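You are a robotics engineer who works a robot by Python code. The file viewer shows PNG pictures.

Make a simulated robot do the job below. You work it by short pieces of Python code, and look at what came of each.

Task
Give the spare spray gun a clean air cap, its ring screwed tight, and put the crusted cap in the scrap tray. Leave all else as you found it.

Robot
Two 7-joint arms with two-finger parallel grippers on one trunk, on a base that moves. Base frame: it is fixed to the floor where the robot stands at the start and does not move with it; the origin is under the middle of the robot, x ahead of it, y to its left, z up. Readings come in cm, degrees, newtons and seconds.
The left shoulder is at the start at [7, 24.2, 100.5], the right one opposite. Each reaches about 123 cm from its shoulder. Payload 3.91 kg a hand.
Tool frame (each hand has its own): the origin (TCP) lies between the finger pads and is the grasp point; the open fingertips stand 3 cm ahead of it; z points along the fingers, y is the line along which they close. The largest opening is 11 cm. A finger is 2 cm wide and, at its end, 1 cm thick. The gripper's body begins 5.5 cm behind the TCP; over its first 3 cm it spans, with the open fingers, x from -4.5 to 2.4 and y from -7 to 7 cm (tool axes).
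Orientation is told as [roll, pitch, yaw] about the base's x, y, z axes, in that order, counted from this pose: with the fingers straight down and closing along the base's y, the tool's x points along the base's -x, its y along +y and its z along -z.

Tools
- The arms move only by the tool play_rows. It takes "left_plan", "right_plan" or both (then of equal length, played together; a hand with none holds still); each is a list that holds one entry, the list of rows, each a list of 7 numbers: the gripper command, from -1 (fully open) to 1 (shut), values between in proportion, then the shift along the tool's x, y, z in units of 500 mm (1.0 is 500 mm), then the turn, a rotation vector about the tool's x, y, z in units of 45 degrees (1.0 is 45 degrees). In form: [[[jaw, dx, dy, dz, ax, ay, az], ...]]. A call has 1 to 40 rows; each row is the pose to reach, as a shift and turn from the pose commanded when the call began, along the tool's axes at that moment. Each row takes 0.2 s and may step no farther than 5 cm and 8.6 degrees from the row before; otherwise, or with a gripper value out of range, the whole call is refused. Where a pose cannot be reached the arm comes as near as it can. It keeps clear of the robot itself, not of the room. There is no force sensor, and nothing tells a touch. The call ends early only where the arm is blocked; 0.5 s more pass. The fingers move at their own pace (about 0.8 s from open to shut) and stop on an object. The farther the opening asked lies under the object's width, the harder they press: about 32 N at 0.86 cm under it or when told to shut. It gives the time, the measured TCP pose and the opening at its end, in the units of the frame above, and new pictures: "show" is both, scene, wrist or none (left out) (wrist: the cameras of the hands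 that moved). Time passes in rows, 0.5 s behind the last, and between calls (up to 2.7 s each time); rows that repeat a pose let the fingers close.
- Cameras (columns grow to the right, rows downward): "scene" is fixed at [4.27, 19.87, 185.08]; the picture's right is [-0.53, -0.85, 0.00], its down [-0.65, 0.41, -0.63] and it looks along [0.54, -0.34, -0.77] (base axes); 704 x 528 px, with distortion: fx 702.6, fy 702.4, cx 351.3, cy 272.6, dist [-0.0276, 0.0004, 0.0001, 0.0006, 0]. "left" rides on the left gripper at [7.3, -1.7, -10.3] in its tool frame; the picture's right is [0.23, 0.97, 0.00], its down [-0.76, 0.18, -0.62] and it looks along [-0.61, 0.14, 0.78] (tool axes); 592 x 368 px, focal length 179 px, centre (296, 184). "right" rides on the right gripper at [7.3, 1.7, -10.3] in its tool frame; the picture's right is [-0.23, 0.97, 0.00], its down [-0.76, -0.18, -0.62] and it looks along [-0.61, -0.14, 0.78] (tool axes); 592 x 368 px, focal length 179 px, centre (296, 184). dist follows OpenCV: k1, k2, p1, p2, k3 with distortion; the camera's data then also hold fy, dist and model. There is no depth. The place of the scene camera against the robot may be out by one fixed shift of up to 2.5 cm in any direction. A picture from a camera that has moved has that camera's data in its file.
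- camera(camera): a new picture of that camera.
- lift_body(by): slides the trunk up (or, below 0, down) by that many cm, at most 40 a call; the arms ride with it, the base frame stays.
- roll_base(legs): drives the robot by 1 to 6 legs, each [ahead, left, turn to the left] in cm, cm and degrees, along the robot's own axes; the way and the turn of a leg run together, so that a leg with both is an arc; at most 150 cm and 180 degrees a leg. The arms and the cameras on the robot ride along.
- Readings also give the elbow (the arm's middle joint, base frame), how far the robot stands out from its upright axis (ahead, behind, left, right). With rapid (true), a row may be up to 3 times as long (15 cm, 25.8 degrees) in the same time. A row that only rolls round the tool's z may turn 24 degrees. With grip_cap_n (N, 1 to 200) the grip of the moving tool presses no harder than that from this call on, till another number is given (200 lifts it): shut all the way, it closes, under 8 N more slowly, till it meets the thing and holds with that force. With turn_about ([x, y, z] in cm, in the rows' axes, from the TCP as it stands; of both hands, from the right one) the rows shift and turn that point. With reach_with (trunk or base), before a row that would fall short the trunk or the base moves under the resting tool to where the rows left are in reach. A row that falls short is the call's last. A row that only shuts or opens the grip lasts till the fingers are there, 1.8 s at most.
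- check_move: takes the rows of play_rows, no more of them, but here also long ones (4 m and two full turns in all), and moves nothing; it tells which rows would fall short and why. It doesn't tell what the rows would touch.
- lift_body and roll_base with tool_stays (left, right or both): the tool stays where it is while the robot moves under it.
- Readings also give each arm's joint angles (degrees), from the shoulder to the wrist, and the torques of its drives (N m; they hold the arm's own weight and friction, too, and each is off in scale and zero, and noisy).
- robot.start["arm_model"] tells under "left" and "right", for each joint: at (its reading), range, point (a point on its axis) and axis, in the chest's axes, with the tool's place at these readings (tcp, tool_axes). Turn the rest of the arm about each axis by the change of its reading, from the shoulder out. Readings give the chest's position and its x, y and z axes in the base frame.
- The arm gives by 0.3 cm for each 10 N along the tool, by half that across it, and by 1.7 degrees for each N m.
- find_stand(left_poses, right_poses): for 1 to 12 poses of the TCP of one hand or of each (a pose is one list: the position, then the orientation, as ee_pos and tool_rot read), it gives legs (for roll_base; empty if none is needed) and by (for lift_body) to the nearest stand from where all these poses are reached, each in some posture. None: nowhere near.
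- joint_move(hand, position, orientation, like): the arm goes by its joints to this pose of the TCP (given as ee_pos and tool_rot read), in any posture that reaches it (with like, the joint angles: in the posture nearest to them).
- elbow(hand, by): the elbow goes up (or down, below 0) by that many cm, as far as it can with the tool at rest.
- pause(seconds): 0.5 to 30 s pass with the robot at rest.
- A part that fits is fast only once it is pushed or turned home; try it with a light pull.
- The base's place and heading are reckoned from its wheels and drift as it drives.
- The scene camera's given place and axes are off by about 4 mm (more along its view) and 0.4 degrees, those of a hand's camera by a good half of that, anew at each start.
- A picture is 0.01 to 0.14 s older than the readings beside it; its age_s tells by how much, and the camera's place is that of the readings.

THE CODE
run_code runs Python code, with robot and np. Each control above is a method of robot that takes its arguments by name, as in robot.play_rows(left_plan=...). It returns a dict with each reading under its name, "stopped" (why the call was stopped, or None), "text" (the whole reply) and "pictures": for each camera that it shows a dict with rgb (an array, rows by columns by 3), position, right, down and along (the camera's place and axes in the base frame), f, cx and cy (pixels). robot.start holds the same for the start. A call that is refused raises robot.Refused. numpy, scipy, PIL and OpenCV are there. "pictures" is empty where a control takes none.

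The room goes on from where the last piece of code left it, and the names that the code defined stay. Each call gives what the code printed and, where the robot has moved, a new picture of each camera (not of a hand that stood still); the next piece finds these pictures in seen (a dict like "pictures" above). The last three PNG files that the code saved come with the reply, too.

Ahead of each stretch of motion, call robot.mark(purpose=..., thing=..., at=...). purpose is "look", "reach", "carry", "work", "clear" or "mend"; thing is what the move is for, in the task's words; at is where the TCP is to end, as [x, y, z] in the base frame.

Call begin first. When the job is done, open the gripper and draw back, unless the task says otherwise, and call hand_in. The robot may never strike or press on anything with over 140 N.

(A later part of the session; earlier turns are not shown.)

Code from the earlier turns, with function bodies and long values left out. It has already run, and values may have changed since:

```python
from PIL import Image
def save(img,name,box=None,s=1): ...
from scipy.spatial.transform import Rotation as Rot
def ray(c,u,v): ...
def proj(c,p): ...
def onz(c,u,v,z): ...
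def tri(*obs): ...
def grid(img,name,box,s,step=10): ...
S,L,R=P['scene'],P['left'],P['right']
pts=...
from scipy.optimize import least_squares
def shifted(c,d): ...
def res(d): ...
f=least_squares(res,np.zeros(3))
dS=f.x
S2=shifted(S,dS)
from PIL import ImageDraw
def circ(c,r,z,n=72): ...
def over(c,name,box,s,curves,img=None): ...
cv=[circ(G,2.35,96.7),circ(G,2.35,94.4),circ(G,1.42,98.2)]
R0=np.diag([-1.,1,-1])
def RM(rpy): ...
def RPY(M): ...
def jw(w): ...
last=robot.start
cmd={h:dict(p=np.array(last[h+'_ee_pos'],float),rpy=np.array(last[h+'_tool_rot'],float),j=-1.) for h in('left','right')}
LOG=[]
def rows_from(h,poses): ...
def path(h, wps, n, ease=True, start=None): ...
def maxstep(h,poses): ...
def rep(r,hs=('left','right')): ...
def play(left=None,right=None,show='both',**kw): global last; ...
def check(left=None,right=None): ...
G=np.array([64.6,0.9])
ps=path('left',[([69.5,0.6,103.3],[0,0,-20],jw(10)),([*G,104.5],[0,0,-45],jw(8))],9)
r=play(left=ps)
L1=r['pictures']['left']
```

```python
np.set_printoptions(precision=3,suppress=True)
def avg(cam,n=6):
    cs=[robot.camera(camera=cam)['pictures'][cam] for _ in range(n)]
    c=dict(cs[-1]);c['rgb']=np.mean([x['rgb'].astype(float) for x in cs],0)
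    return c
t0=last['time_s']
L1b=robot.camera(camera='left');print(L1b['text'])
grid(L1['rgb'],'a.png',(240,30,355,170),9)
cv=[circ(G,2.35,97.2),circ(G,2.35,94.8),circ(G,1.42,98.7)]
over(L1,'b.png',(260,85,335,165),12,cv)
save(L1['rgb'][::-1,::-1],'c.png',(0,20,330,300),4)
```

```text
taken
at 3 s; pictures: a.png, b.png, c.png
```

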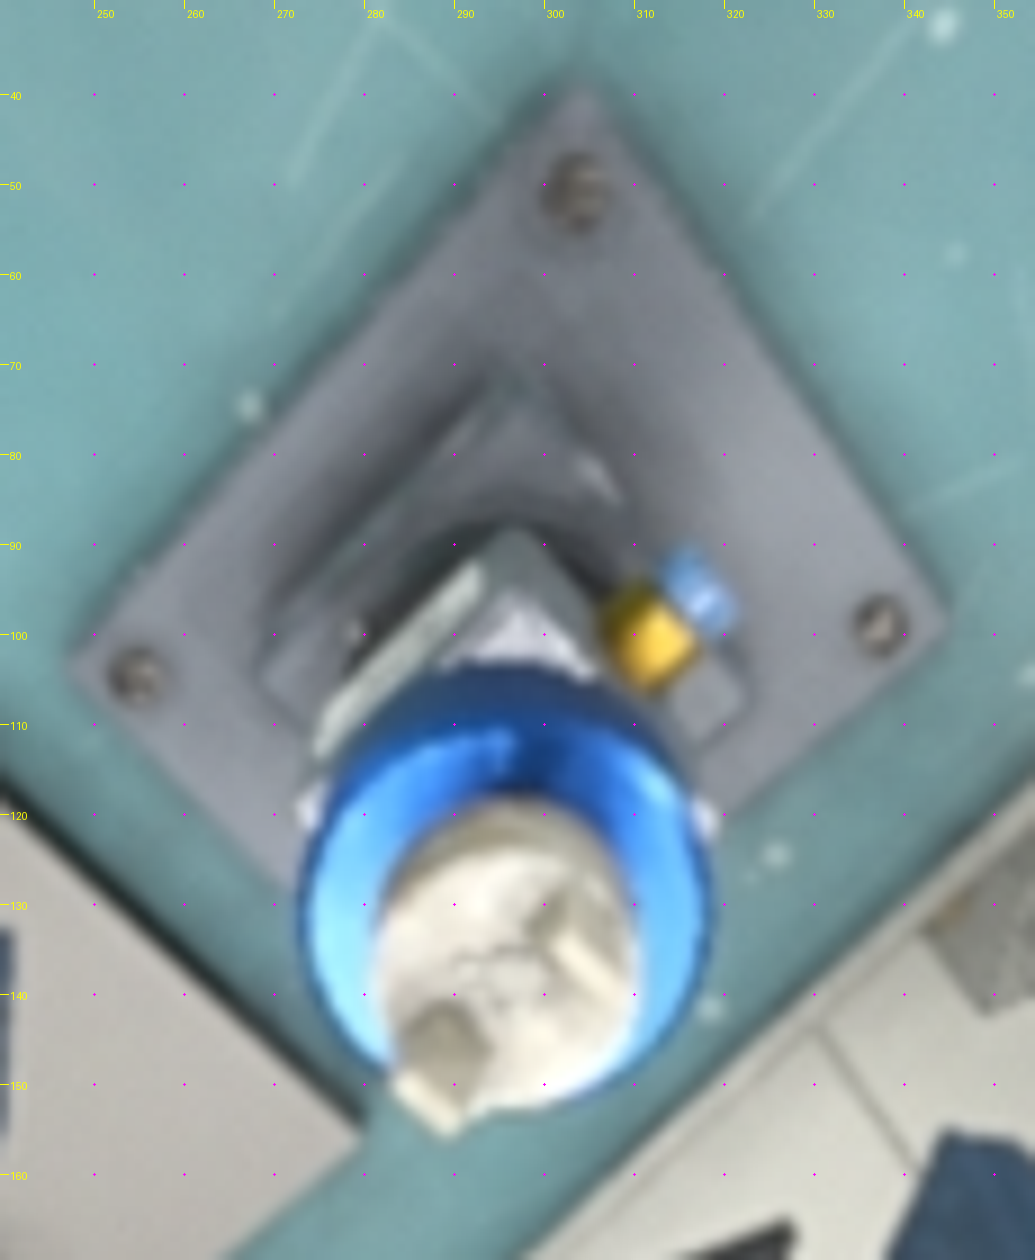

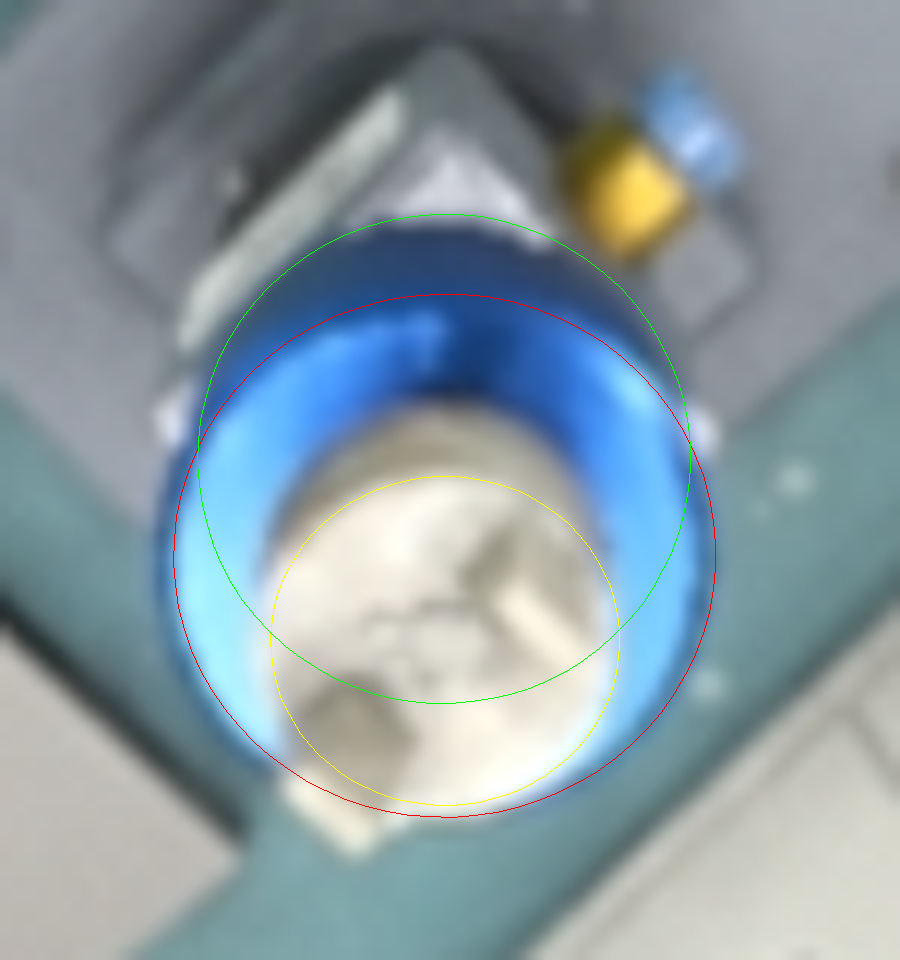

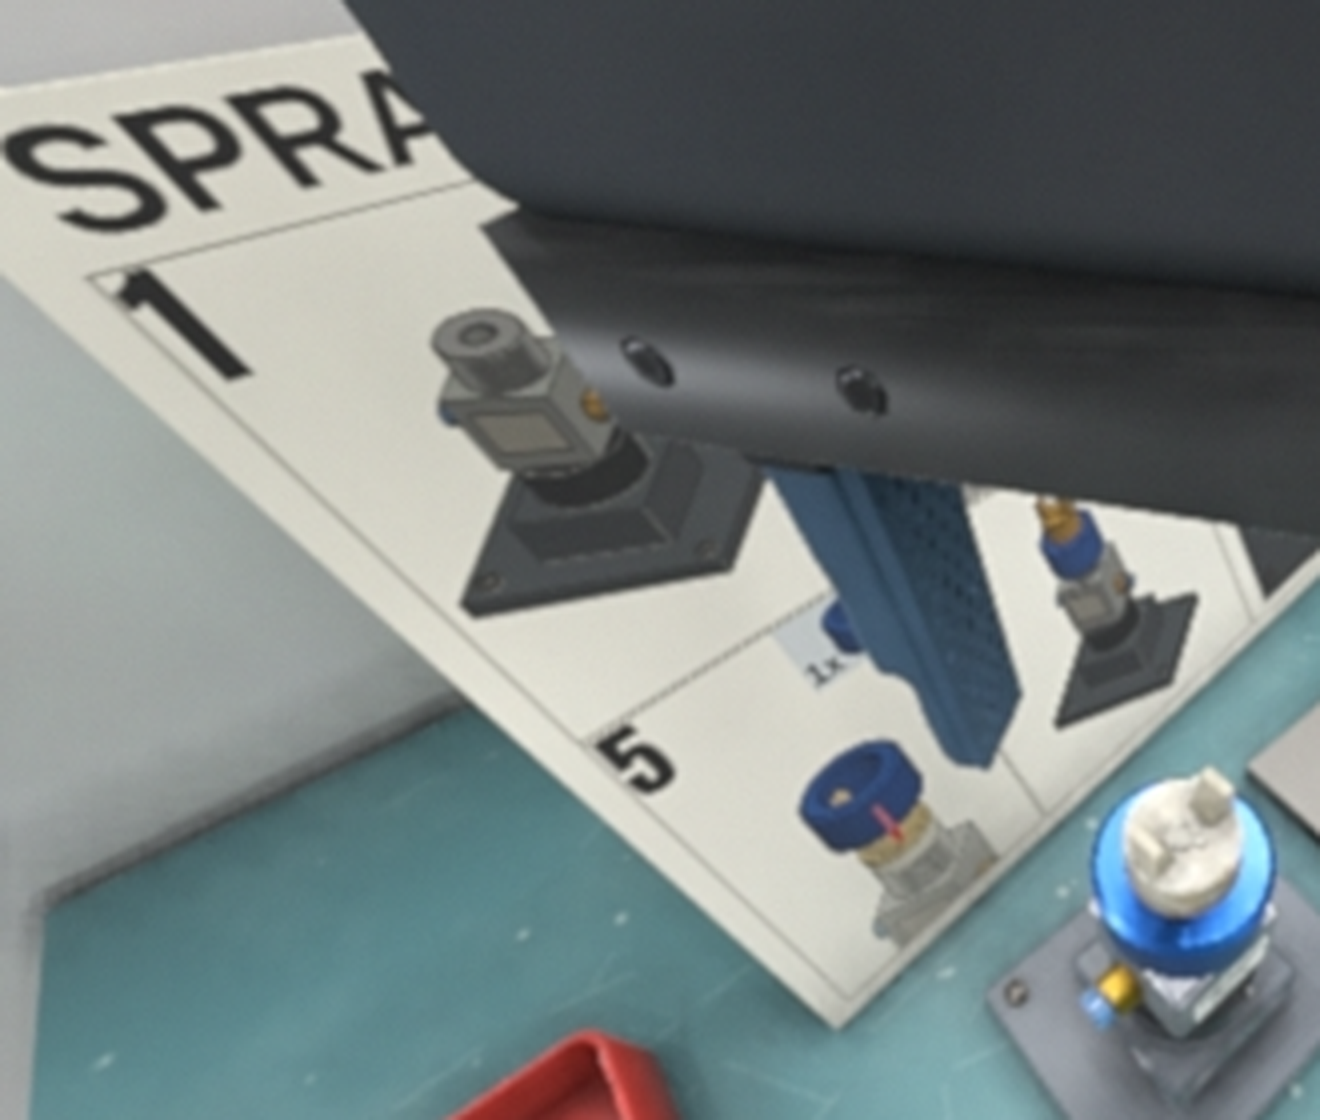

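```python
def tool2w(r,h,pts):
    return np.array(r[h+'_ee_pos'])+np.atleast_2d(pts)@RM(r[h+'_tool_rot']).T
def fing(r,h):
    w=r[h+'_width']/2;cv=[]
    for s in(-1,1):
        cv.append(tool2w(r,h,[[-1,s*w,-2],[-1,s*w,3],[1,s*w,3],[1,s*w,-2]]))
        cv.append(tool2w(r,h,[[-1,s*w,3],[-1,s*(w+1),3],[1,s*(w+1),3],[1,s*w,3]]))
    return cv
over(L1,'a.png',(160,110,410,240),6,fing(r,'left'))
over(L,'b.png',(130,110,430,240),5,fing(robot.start,'left'))
print(tri((L1,337.3,99),(L,362,60)),tri((L1,337.3,99),(L,362,60),(S2,222,365.3)))
print(tri((L1,303.5,50.7),(S2,251.5,396.7)),tri((L1,254.7,104.5),(S2,299,360.7)))
print([onz(L1,u,v,85.35) for u,v in[(337.3,99),(303.5,50.7),(254.7,104.5)]],onz(L,273.7,54.7,85.35),onz(L,362,60,85.35))
```

```text
(array([67.684,  6.54 , 84.859]), [0.01, 0.01]) (array([67.615,  6.395, 85.362]), [0.15, 0.07, 0.11])
(array([59.558,  4.999, 85.712]), [0.13, 0.13]) (array([61.402, -4.875, 85.595]), [0.12, 0.12])
[array([67.539,  6.52 , 85.35 ]), array([59.616,  5.126, 85.35 ]), array([61.409, -4.824, 85.35 ])] [69.477 -3.547 85.35 ] [67.679  6.377 85.35 ]
at 3 s; pictures: a.png, b.png
```

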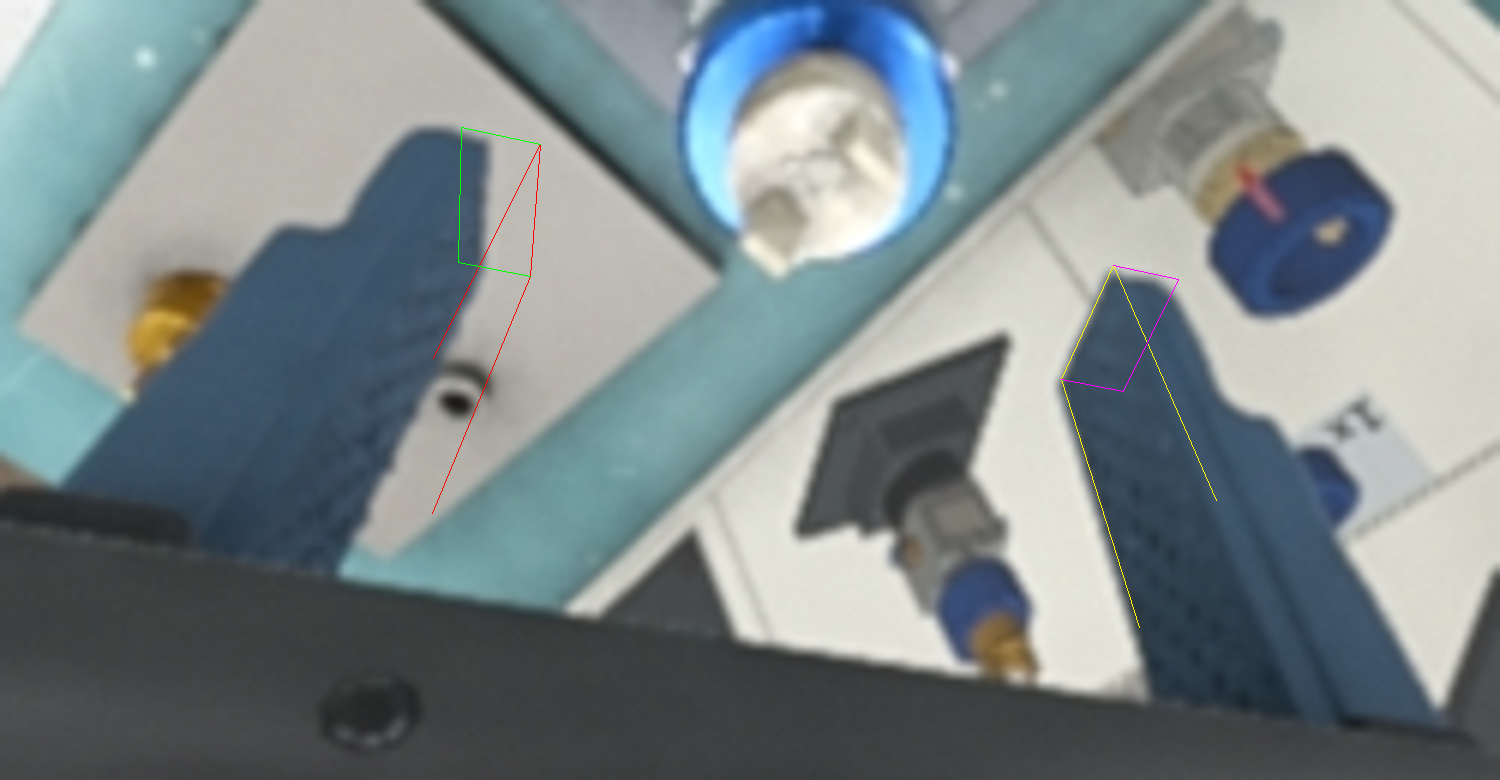

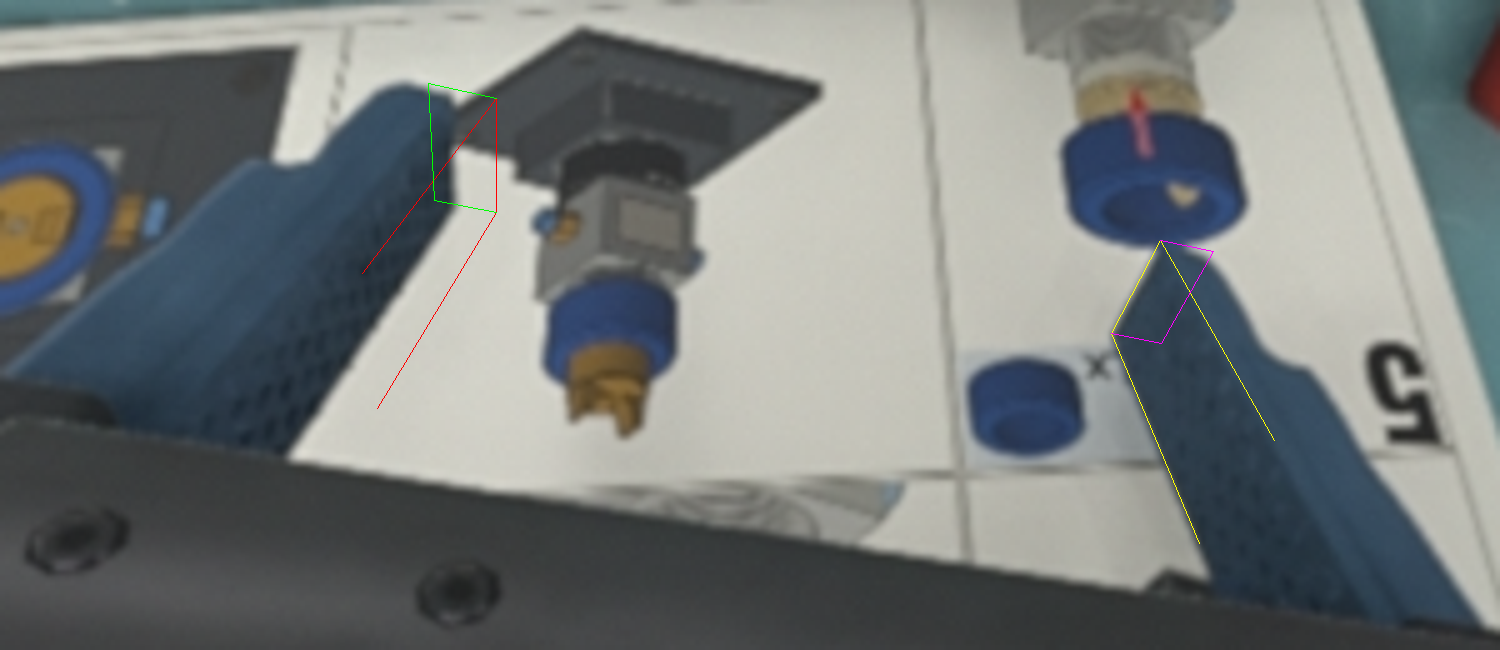

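```python
over(R,'a.png',(150,110,450,260),5,fing(robot.start,'right'))
Lavg=avg('left');Ravg=avg('right')
def enh(img,g=0.6): return 255*(np.asarray(img,float)/255)**g
grid(enh(Lavg['rgb']),'b.png',(210,120,380,190),9)
grid(enh(Ravg['rgb']),'c.png',(200,120,400,190),8)
```

```text
at 3 s; pictures: a.png, b.png, c.png
```

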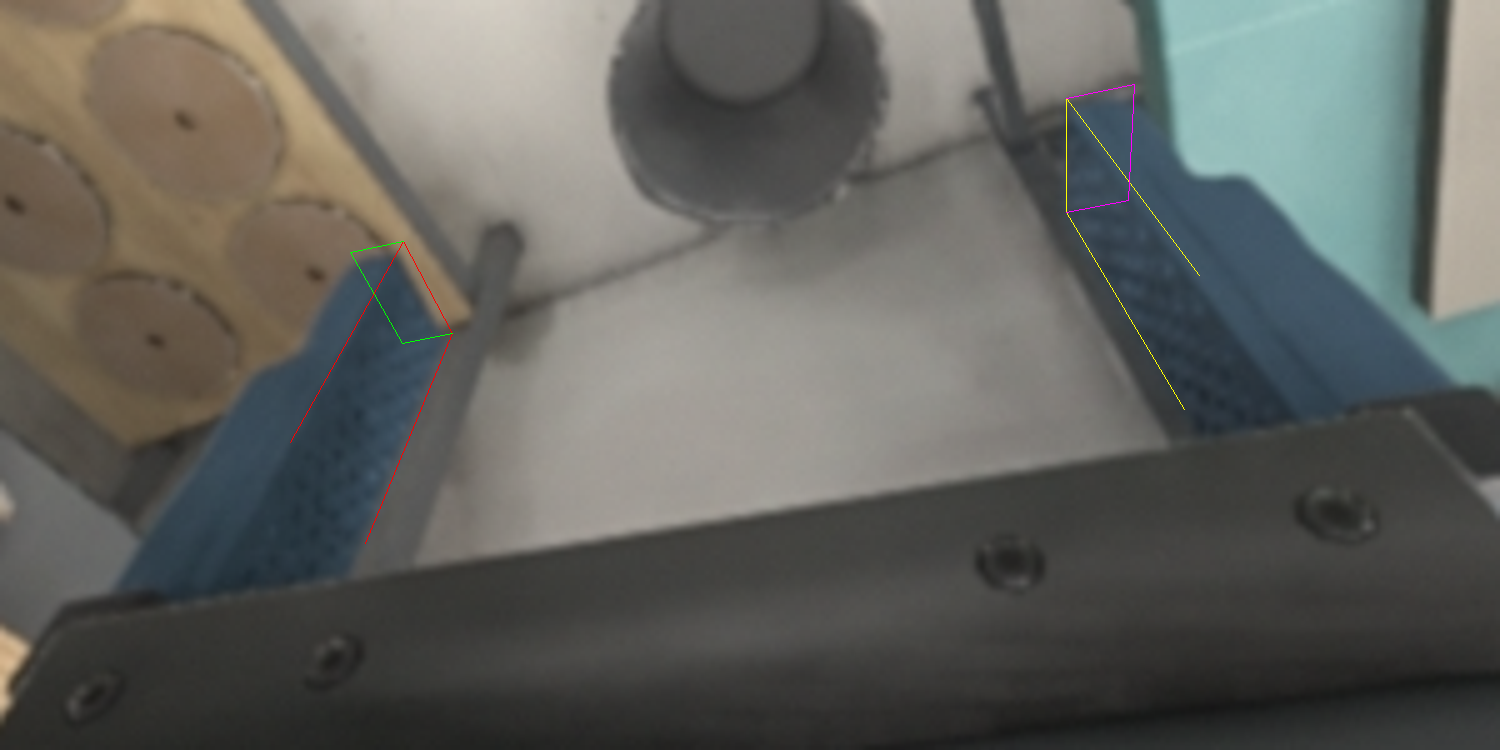

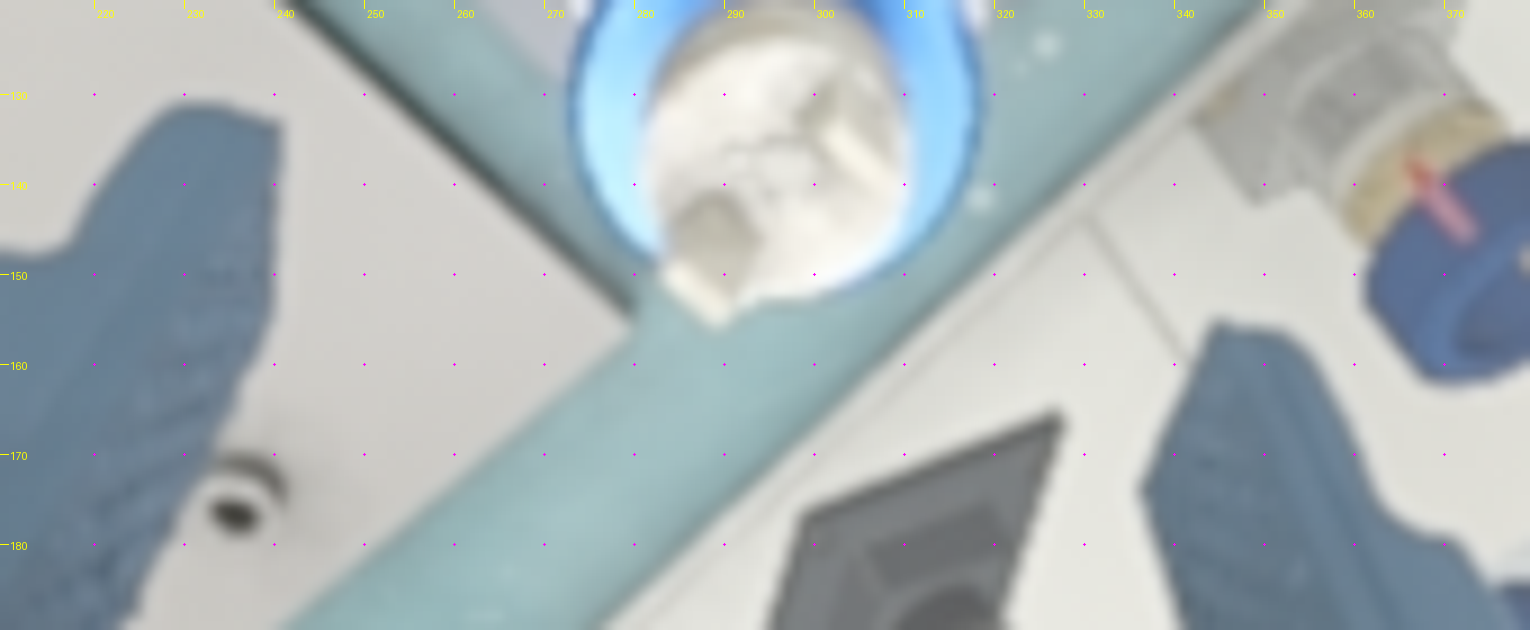

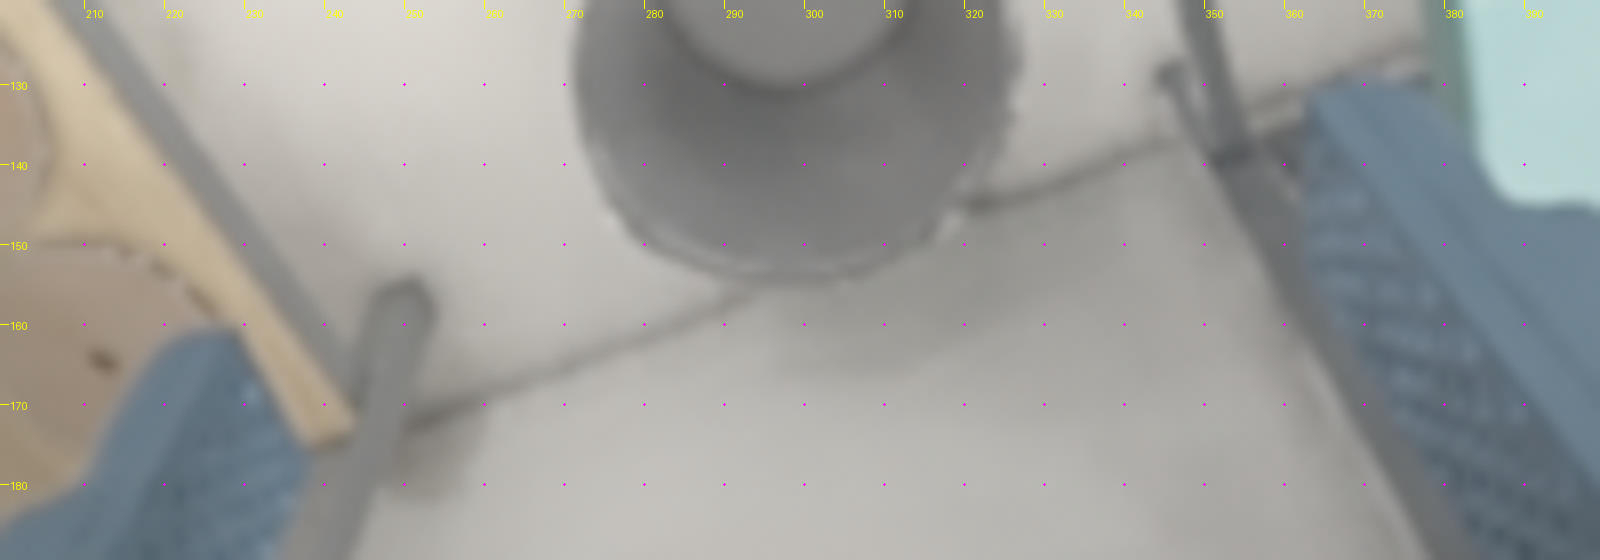

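```python
grid(enh(Lavg['rgb']),'a.png',(125,195,450,275),4.5)
grid(enh(Ravg['rgb']),'b.png',(140,190,450,270),4.5)
grid(Lavg['rgb'],'c.png',(120,0,470,210),4,20)
```

```text
at 3 s; pictures: a.png, b.png, c.png
```

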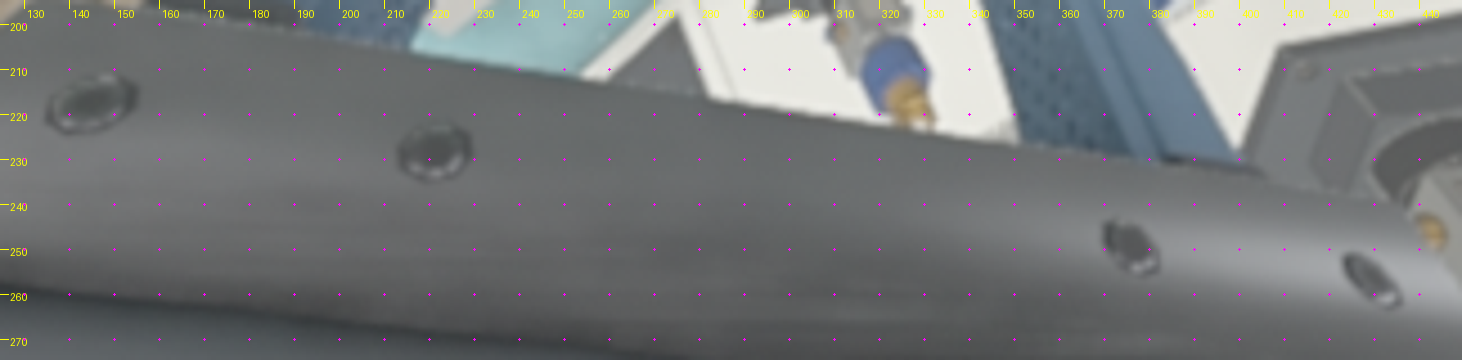

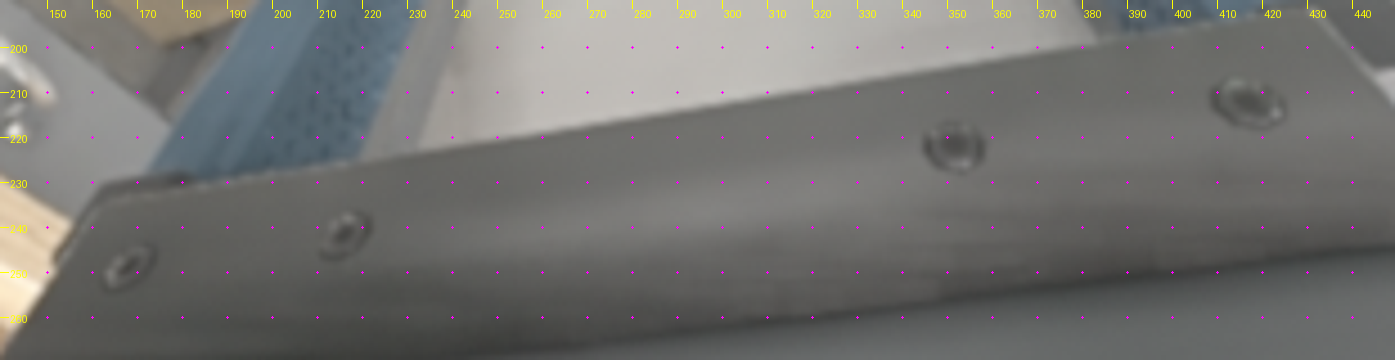

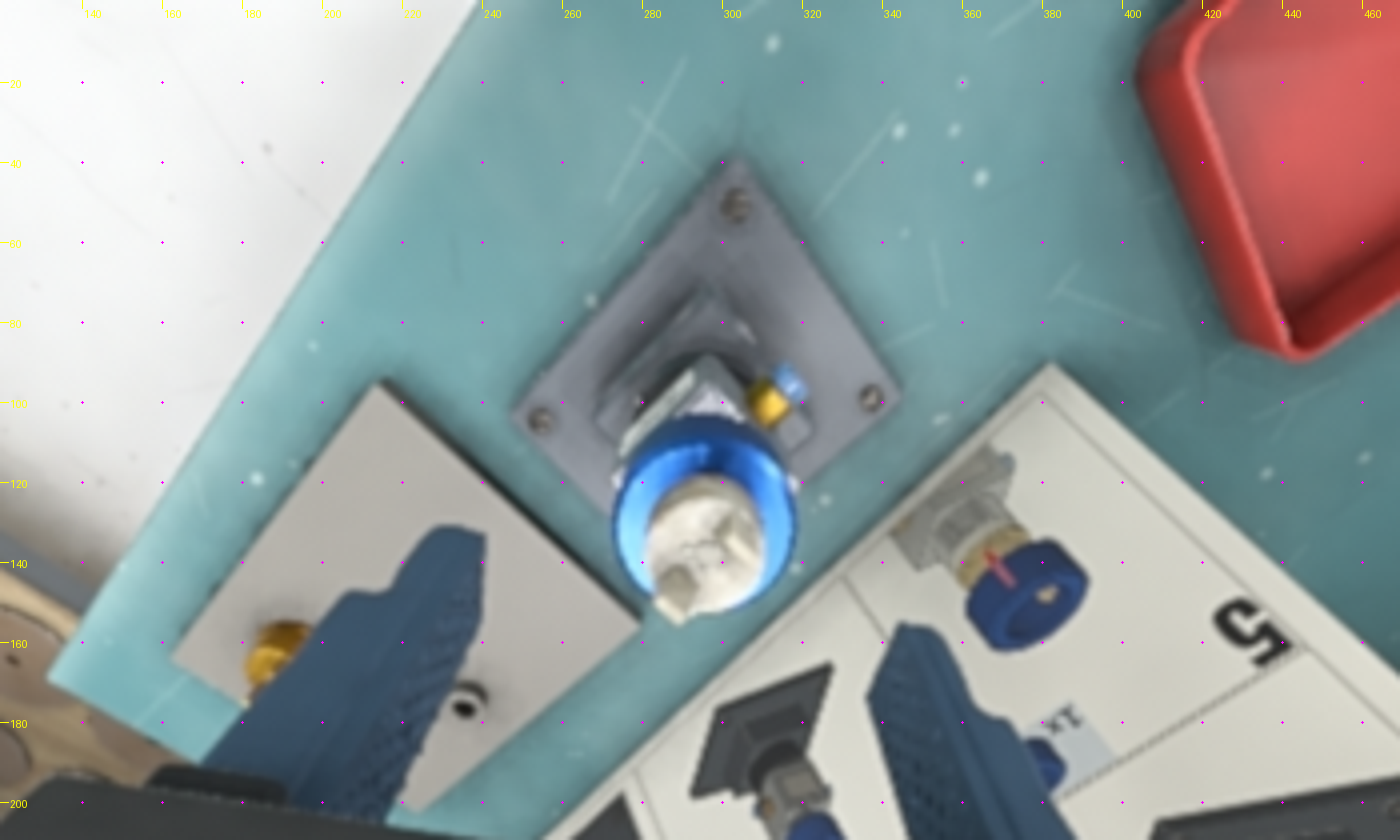

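```python
def corr(c,x):
    c=dict(c);M=np.c_[c['right'],c['down'],c['along']]
    c['position']=np.array(c['position'])+M@x[:3]
    M2=M@Rot.from_rotvec(np.radians(x[3:6])).as_matrix()
    c['right'],c['down'],c['along']=M2.T
    return c
VIEWS={'S':(S,'scene',None),'L':(L,'left',robot.start),'R':(R,'right',robot.start),'L1':(L1,'left',LOG[0])}
OBS={
'matfarL':{'S':(281.5,316.5),'L':(243.5,63),'R':(559.5,137.5),'L1':(279.3,156)},
'matfarR':{'S':(356.5,263.5),'L':(77.5,53.5),'R':(435.5,173.5),'L1':(224,202.7)},
'matnearR':{'S':(410,308.3),'R':(440.5,99.5),'L1':(162,164)},
'matnearL':{'S':(334.5,366.5),'L1':(214,94.5)},
'tube':{'S':(331,294.5),'L':(141.5,21.5),'R':(504,145.3),'L1':(235.4,176.8)},
'caphole':{'S':(374.4,301.8),'R':(489.5,117)},
'sFL':{'S':(222,365.3),'L':(362,60),'L1':(337.3,99)},
'sFR':{'L':(273.7,54.7),'R':(589,123)},
'sNL':{'S':(251.5,396.7),'L1':(303.5,50.7)},
'sNR':{'S':(299,360.7),'L1':(254.7,104.5)},
'd1':{'S':(373.6,350.6),'L1':(183.5,119),'R':(524.3,51.3)},
'd2':{'S':(285.3,384.5),'L1':(267.2,74.5)},
'd3':{'S':(350.2,376.5),'L1':(197.7,85.7)},
'd4':{'S':(218.3,410.5),'L1':(344.3,32)},
'd5':{'L':(324.6,81),'L1':(325.7,124.3)},
'd6':{'L':(300.7,94.2),'L1':(318.4,141.6)},
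'boardL':{'L':(397.5,96.7),'L1':(382.3,89.3)},
}
FOBS=[('L1',-1,1,(240.7,133.3)),('L1',-1,-1,(239.7,154.5)),('L1',1,1,(344.5,155.2)),('L1',1,-1,(336.3,174)),
('L',-1,1,(219.9,128.9)),('L',-1,-1,(220.1,149.5)),('L',1,1,(361.7,158.1)),('L',1,-1,(351.9,176.3)),
('R',-1,1,(229.3,160.5)),('R',-1,-1,(238.3,176.5)),('R',1,1,(362.6,131.3)),('R',1,-1,(362.6,151))]
SOBS=[('L1',[(145,217.3),(221,228.2),(376,249.3),(429.3,256.6)]),('R',[(168.3,248.7),(216.3,241.6),(351.6,221.8),(416.8,212.3)])]
def bundle(verbose=True):
    global CAL,PTS
    names=list(OBS);vn=[v for v in VIEWS if VIEWS[v][1]!='scene']
    p0=[tri(*[(VIEWS[v][0] if v!='S' else S2,*uv) for v,uv in OBS[n].items()])[0] for n in names]
    def unpack(x):
        cal={'scene':x[0:6],'left':x[6:12],'right':x[12:18]}
        f=x[18:21];s=x[21:25];dv=x[25:25+6*len(vn)].reshape(-1,6);P_=x[25+6*len(vn):].reshape(-1,3)
        return cal,f,s,dict(zip(vn,dv)),dict(zip(names,P_))
    def fun(x,det=False):
        cal,f,s,dv,P_=unpack(x);r=[];D={}
        C0={v:corr(c,cal[t]) for v,(c,t,_) in VIEWS.items()}
        C={v:corr(C0[v],dv[v]) if v in dv else C0[v] for v in C0}
        for n in names:
            for v,uv in OBS[n].items():
                e=proj(C[v],P_[n])-uv;r+=list(e/0.5);D[n,v]=e
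        for v,sy,sx,uv in FOBS:
            _,h,rr=VIEWS[v];w=rr[h+'_width']
            e=proj(C0[v],tool2w(rr,h,[sx*f[0],sy*(w+f[1])/2,f[2]])[0])-uv;r+=list(e/0.7);D['f',v,sy,sx]=e
        for v,uvs in SOBS:
            _,h,rr=VIEWS[v]
            for y,uv in zip([-s[3],-s[2],s[2],s[3]],uvs):
                e=proj(C0[v],tool2w(rr,h,[s[0],y,s[1]])[0])-uv;r+=list(e/0.7);D['s',v,round(y,1)]=e
        r+=list(cal['scene']/[1.3,1.3,1.3,.4,.4,.4])
        for h in('left','right'): r+=list(cal[h]/[.2,.2,.35,.25,.25,.25])
        for v in vn: r+=list(dv[v]/[.04,.04,.04,.08,.08,.08])
        r+=list((f-[1,0,3])/[.1,.2,.15]);r+=list((s-[2.4,-6.5,2.3,4.3])/[.3,1,2,2])
        for grp in(['matfarL','matfarR','matnearR','matnearL'],['sFL','sFR','sNL','sNR'],[n for n in names if n[0]=='d']):
            z=np.array([P_[n][2] for n in grp]);r+=list((z-z.mean())/0.03)
        return D if det else np.array(r)
    x0=np.r_[np.zeros(18),1,0,3,2.4,-6.5,2.3,4.3,np.zeros(6*len(vn)),np.ravel(p0)]
    o=least_squares(fun,x0,loss='soft_l1',f_scale=2)
    cal,f,s,dv,P_=unpack(o.x);CAL=cal;PTS=P_
    sd=np.sqrt(np.diag(np.linalg.inv(o.jac.T@o.jac)))
    if verbose:
        print('cost',o.cost,len(o.fun));print(cal,sd[:18]);print('finger',f,'screws',s)
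        for n in names:print(n,P_[n])
        print({k:np.round(e,1).tolist() for k,e in fun(o.x,True).items() if np.abs(e).max()>0.8})
bundle()
print((PTS['sFL']+PTS['sFR']+PTS['sNL']+PTS['sNR'])/4)
```

```text
cost 15.693447901959715 183
{'scene': array([-1.317,  0.944, -1.174, -0.005,  0.064,  0.084]), 'left': array([ 0.286, -0.047,  0.517,  0.112,  0.135, -0.078]), 'right': array([ 0.062,  0.027, -0.319,  0.133, -0.013,  0.038])} [0.658 0.636 0.404 0.293 0.304 0.178 0.04  0.081 0.168 0.16  0.144 0.108
 0.042 0.083 0.175 0.18  0.129 0.107]
finger [0.914 0.342 2.978] screws [ 2.219 -6.512  2.604  4.738]
matfarL [71.161 -6.392 85.402]
matfarR [ 74.411 -24.127  85.395]
matnearR [ 60.663 -26.542  85.389]
matnearL [57.457 -8.839 85.395]
tube [ 69.861 -15.782  86.629]
caphole [ 63.726 -20.943  87.694]
sFL [67.821  6.684 85.166]
sFR [69.623 -3.162 85.171]
sNL [59.957  5.283 85.166]
sNR [61.768 -4.572 85.168]
d1 [ 57.333 -16.659  84.064]
d2 [59.62  -0.664 84.06 ]
d3 [ 55.207 -10.544  84.058]
d4 [61.137 10.811 84.062]
d5 [70.885  3.399 84.06 ]
d6 [73.054  0.839 84.061]
boardL [70.361 13.086 84.579]
{('f', 'L1', 1, -1): [0.0, -1.0], ('f', 'L', -1, -1): [-0.0, 0.9], ('f', 'L', 1, 1): [-0.3, 1.0]}
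[64.792  1.058 85.168]
at 3 s; pictures: none, as the robot has not moved
```

```python
def cc(c,t): return corr(c,CAL[t])
G=np.array([64.79,1.06])
def sq(c,a,z,ang=10.4):
    M=Rot.from_euler('z',ang,degrees=True).as_matrix()[:2,:2]
    q=np.array([[1,1],[1,-1],[-1,-1],[-1,1],[1,1]])*a@M.T+c
    return np.c_[q,np.full(5,z)]
cv=[circ(G,2.38,96.8),circ(G,2.38,94.6),circ(G,1.45,98.4),sq(G,2.05,94.0)]
over(cc(Lavg,'left'),'a.png',(260,85,335,165),12,cv)
Savg=avg('scene')
over(cc(Savg,'scene'),'b.png',(215,295,295,385),12,cv)
over(cc(L,'left'),'c.png',(270,0,420,80),8,cv)
```

```text
at 3 s; pictures: a.png, b.png, c.png
```

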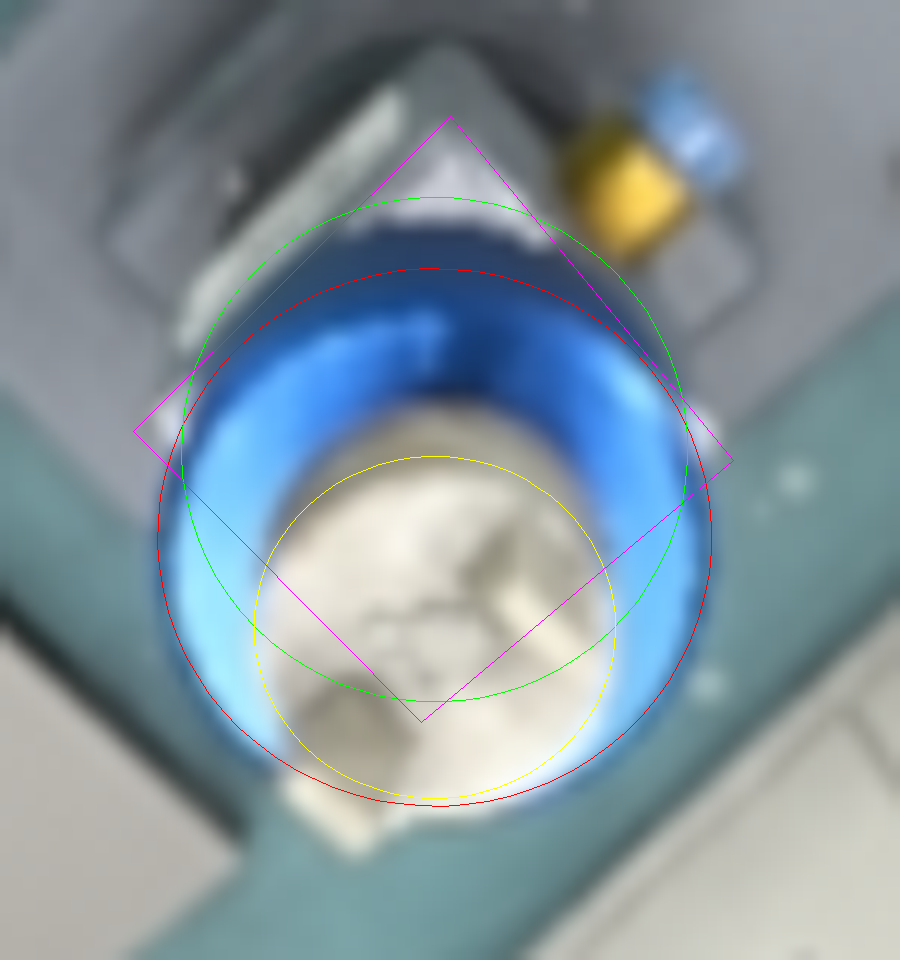

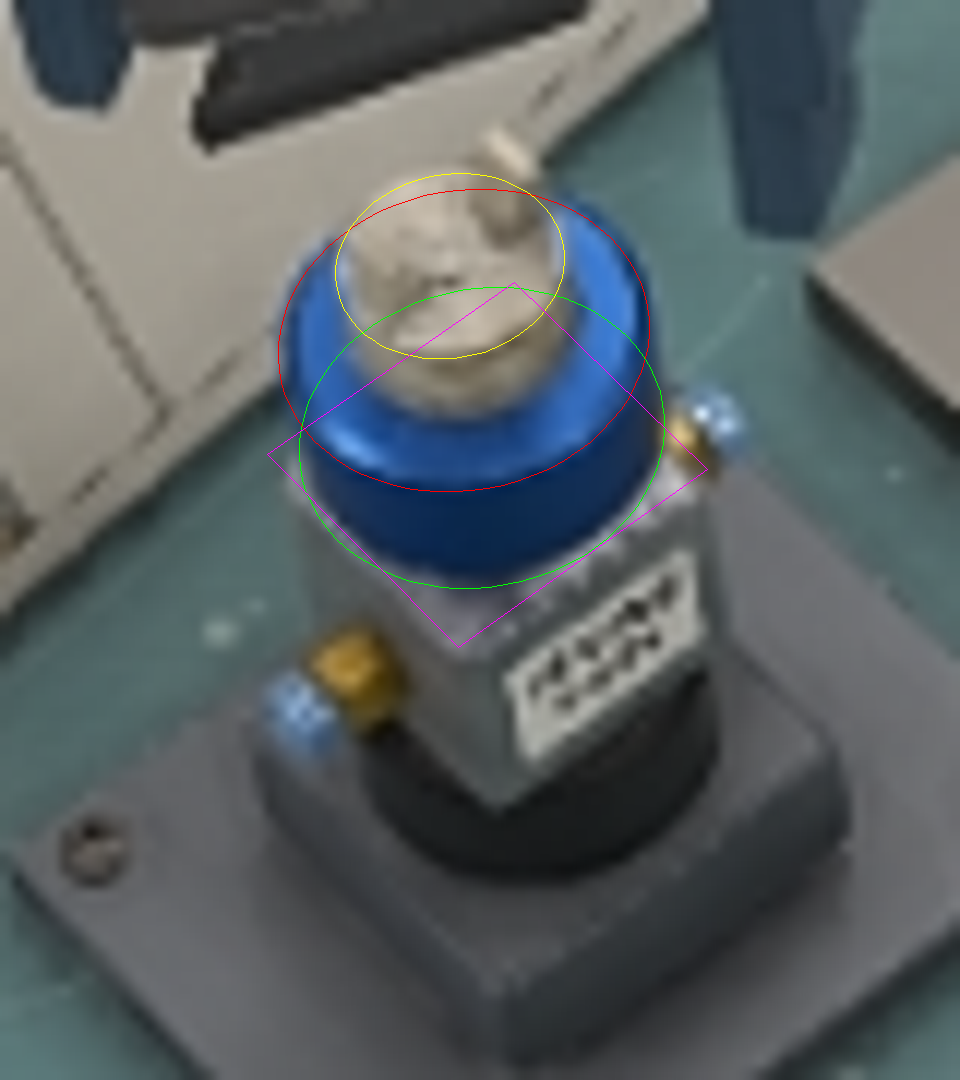

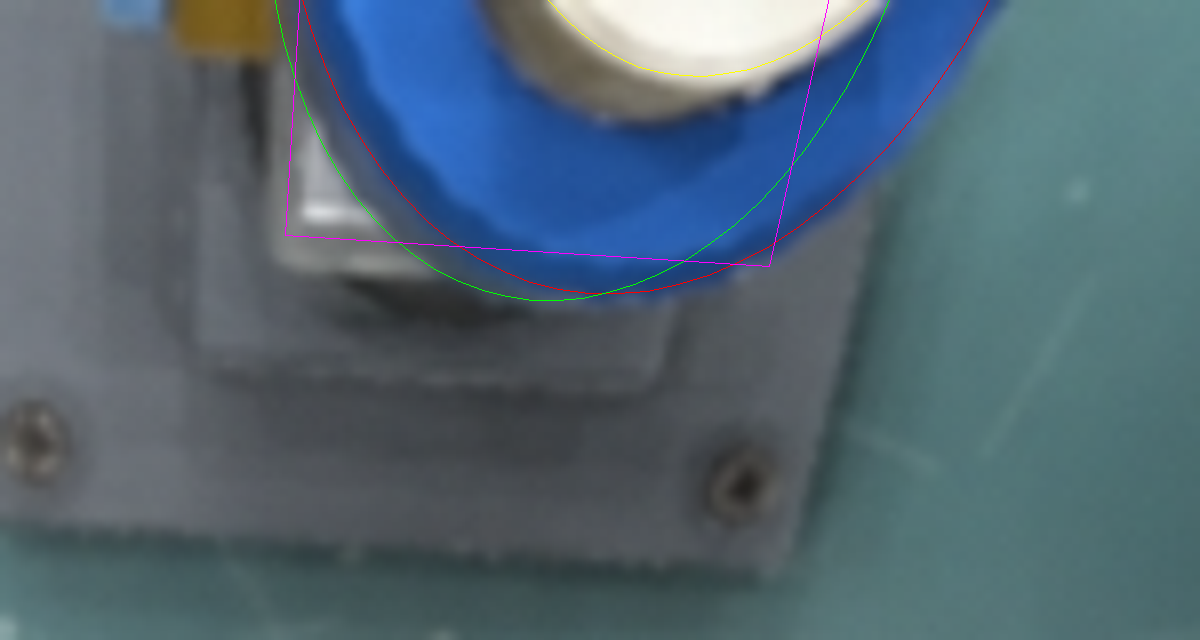

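```python
def sync(h):
    cmd[h]['p']=np.array(last[h+'_ee_pos'],float)
    rr=np.array(last[h+'_tool_rot'],float)
    rr[2]+=360*np.round((cmd[h]['rpy'][2]-rr[2])/360)
    cmd[h]['rpy']=rr
sync('left')
G=np.array([64.82,1.08])
ps=path('left',[([*G,101],[0,0,-45],jw(6.8)),([*G,98.05],[0,0,-45],jw(6.0))],6)
ps+=[(ps[-1][0],ps[-1][1],1.0)]
robot.mark(purpose='reach',thing='ring of the spare spray gun',at=[64.82,1.08,98.05])
r=play(left=ps)
L2=r['pictures']['left']
cv=[circ(G,2.32,97.0),circ(G,2.32,94.9),circ(G,1.42,98.5)]
over(cc(L2,'left'),'a.png',(226,110,366,230),8,cv+fing(r,'left'))
save(r['pictures']['scene']['rgb'],'b.png',(195,250,315,400),7)
```

```text
t 5.5 stopped None
left pos [64.73, 1.2, 98.0] rot [0.2, 0.1, -45.0] w 4.71 | cmd [64.82  1.08 98.05] [  0.   0. -45.]
   q [100.3, 32.2, -82.7, 113.4, -77.4, 98.0, -142.4] tau [42.9, -4.04, 22.85, -7.28, 1.25, -0.08, -0.25] elbow [54.18, 49.94, 109.68]
at 6 s; pictures: scene, left, a.png, b.png
```

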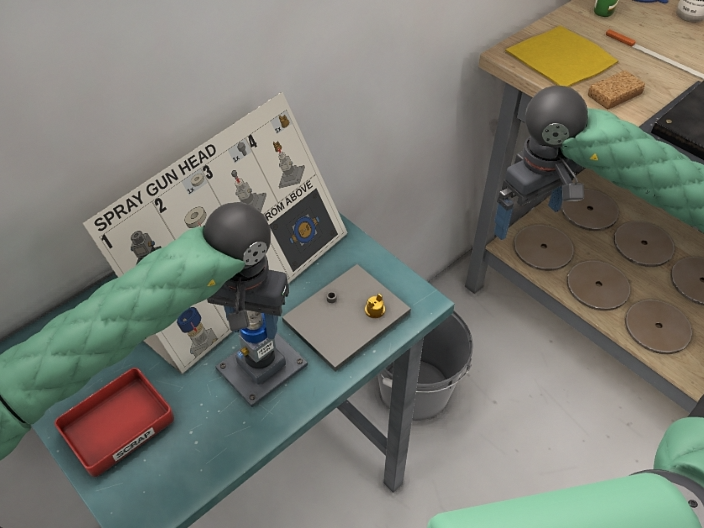

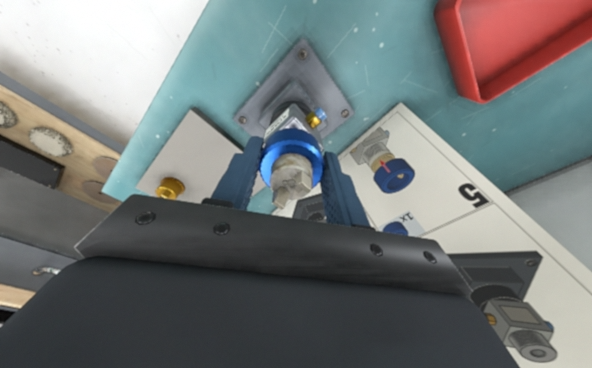

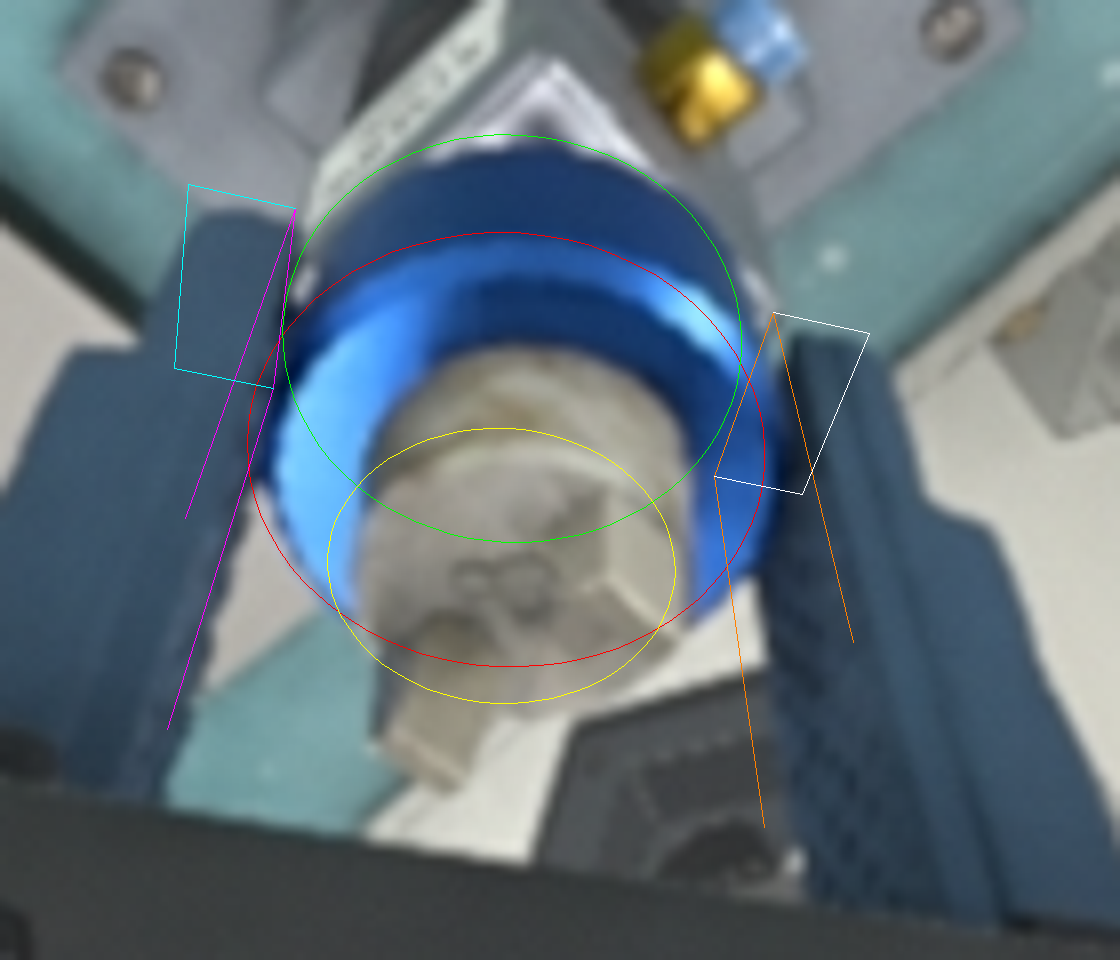

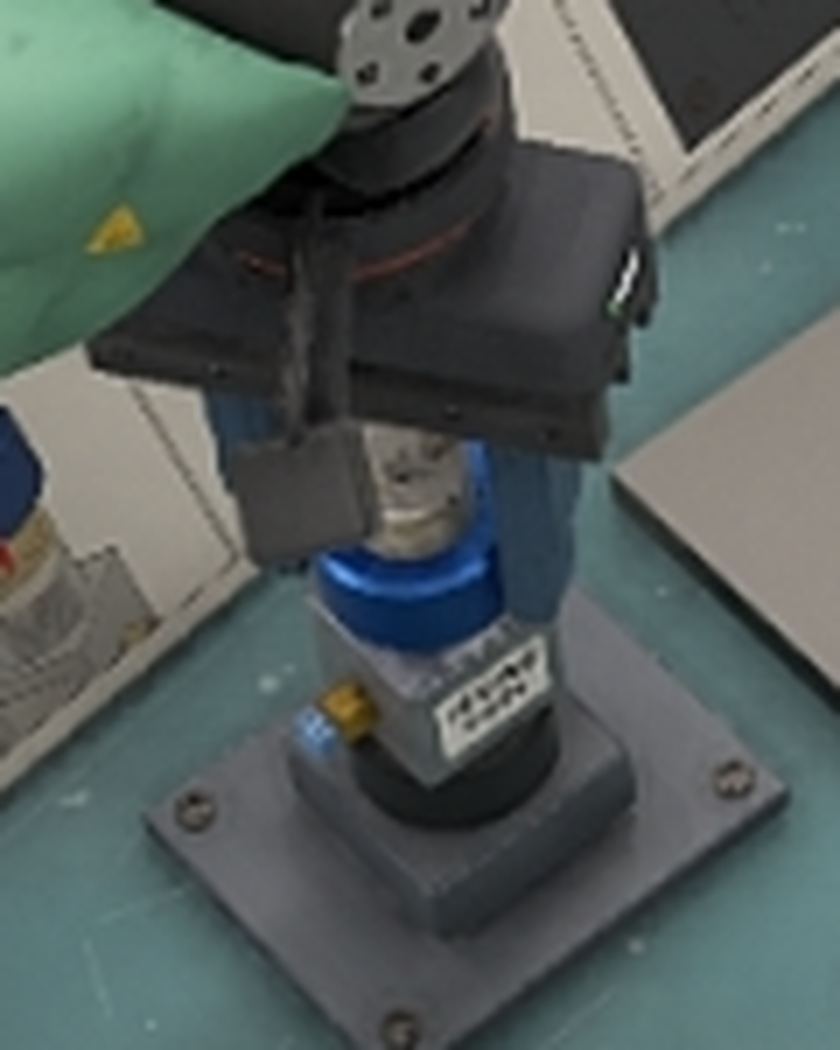

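```python
def camtool(c,r,h):
    M=RM(r[h+'_tool_rot']);return M.T@(c['position']-np.array(r[h+'_ee_pos'])),M.T@np.c_[c['right'],c['down'],c['along']]
for c,rr in((L,robot.start),(L1,LOG[0]),(L2,LOG[1])):
    a,b=camtool(c,rr,'left');print(a,b.T.ravel())
L2a=avg('left');Sa=avg('scene')
print(L2a['position'],L2['position'])
grid(enh(L2a['rgb'],0.7),'a.png',(226,100,366,220),9)
save(Sa['rgb'],'b.png',(80,90,320,290),5)
grid(L2a['rgb'],'c.png',(120,0,470,210),4,20)
```

```text
[  7.242  -1.692 -10.326] [ 0.226  0.974 -0.001 -0.763  0.177 -0.621 -0.605  0.141  0.783]
[  7.293  -1.738 -10.407] [ 0.224  0.975 -0.002 -0.763  0.174 -0.623 -0.607  0.141  0.782]
[  7.209  -1.513 -10.203] [ 0.227  0.974  0.002 -0.759  0.178 -0.627 -0.611  0.141  0.779]
[ 58.55   5.19 108.21] [ 58.55   5.19 108.21]
at 6 s; pictures: a.png, b.png, c.png
```

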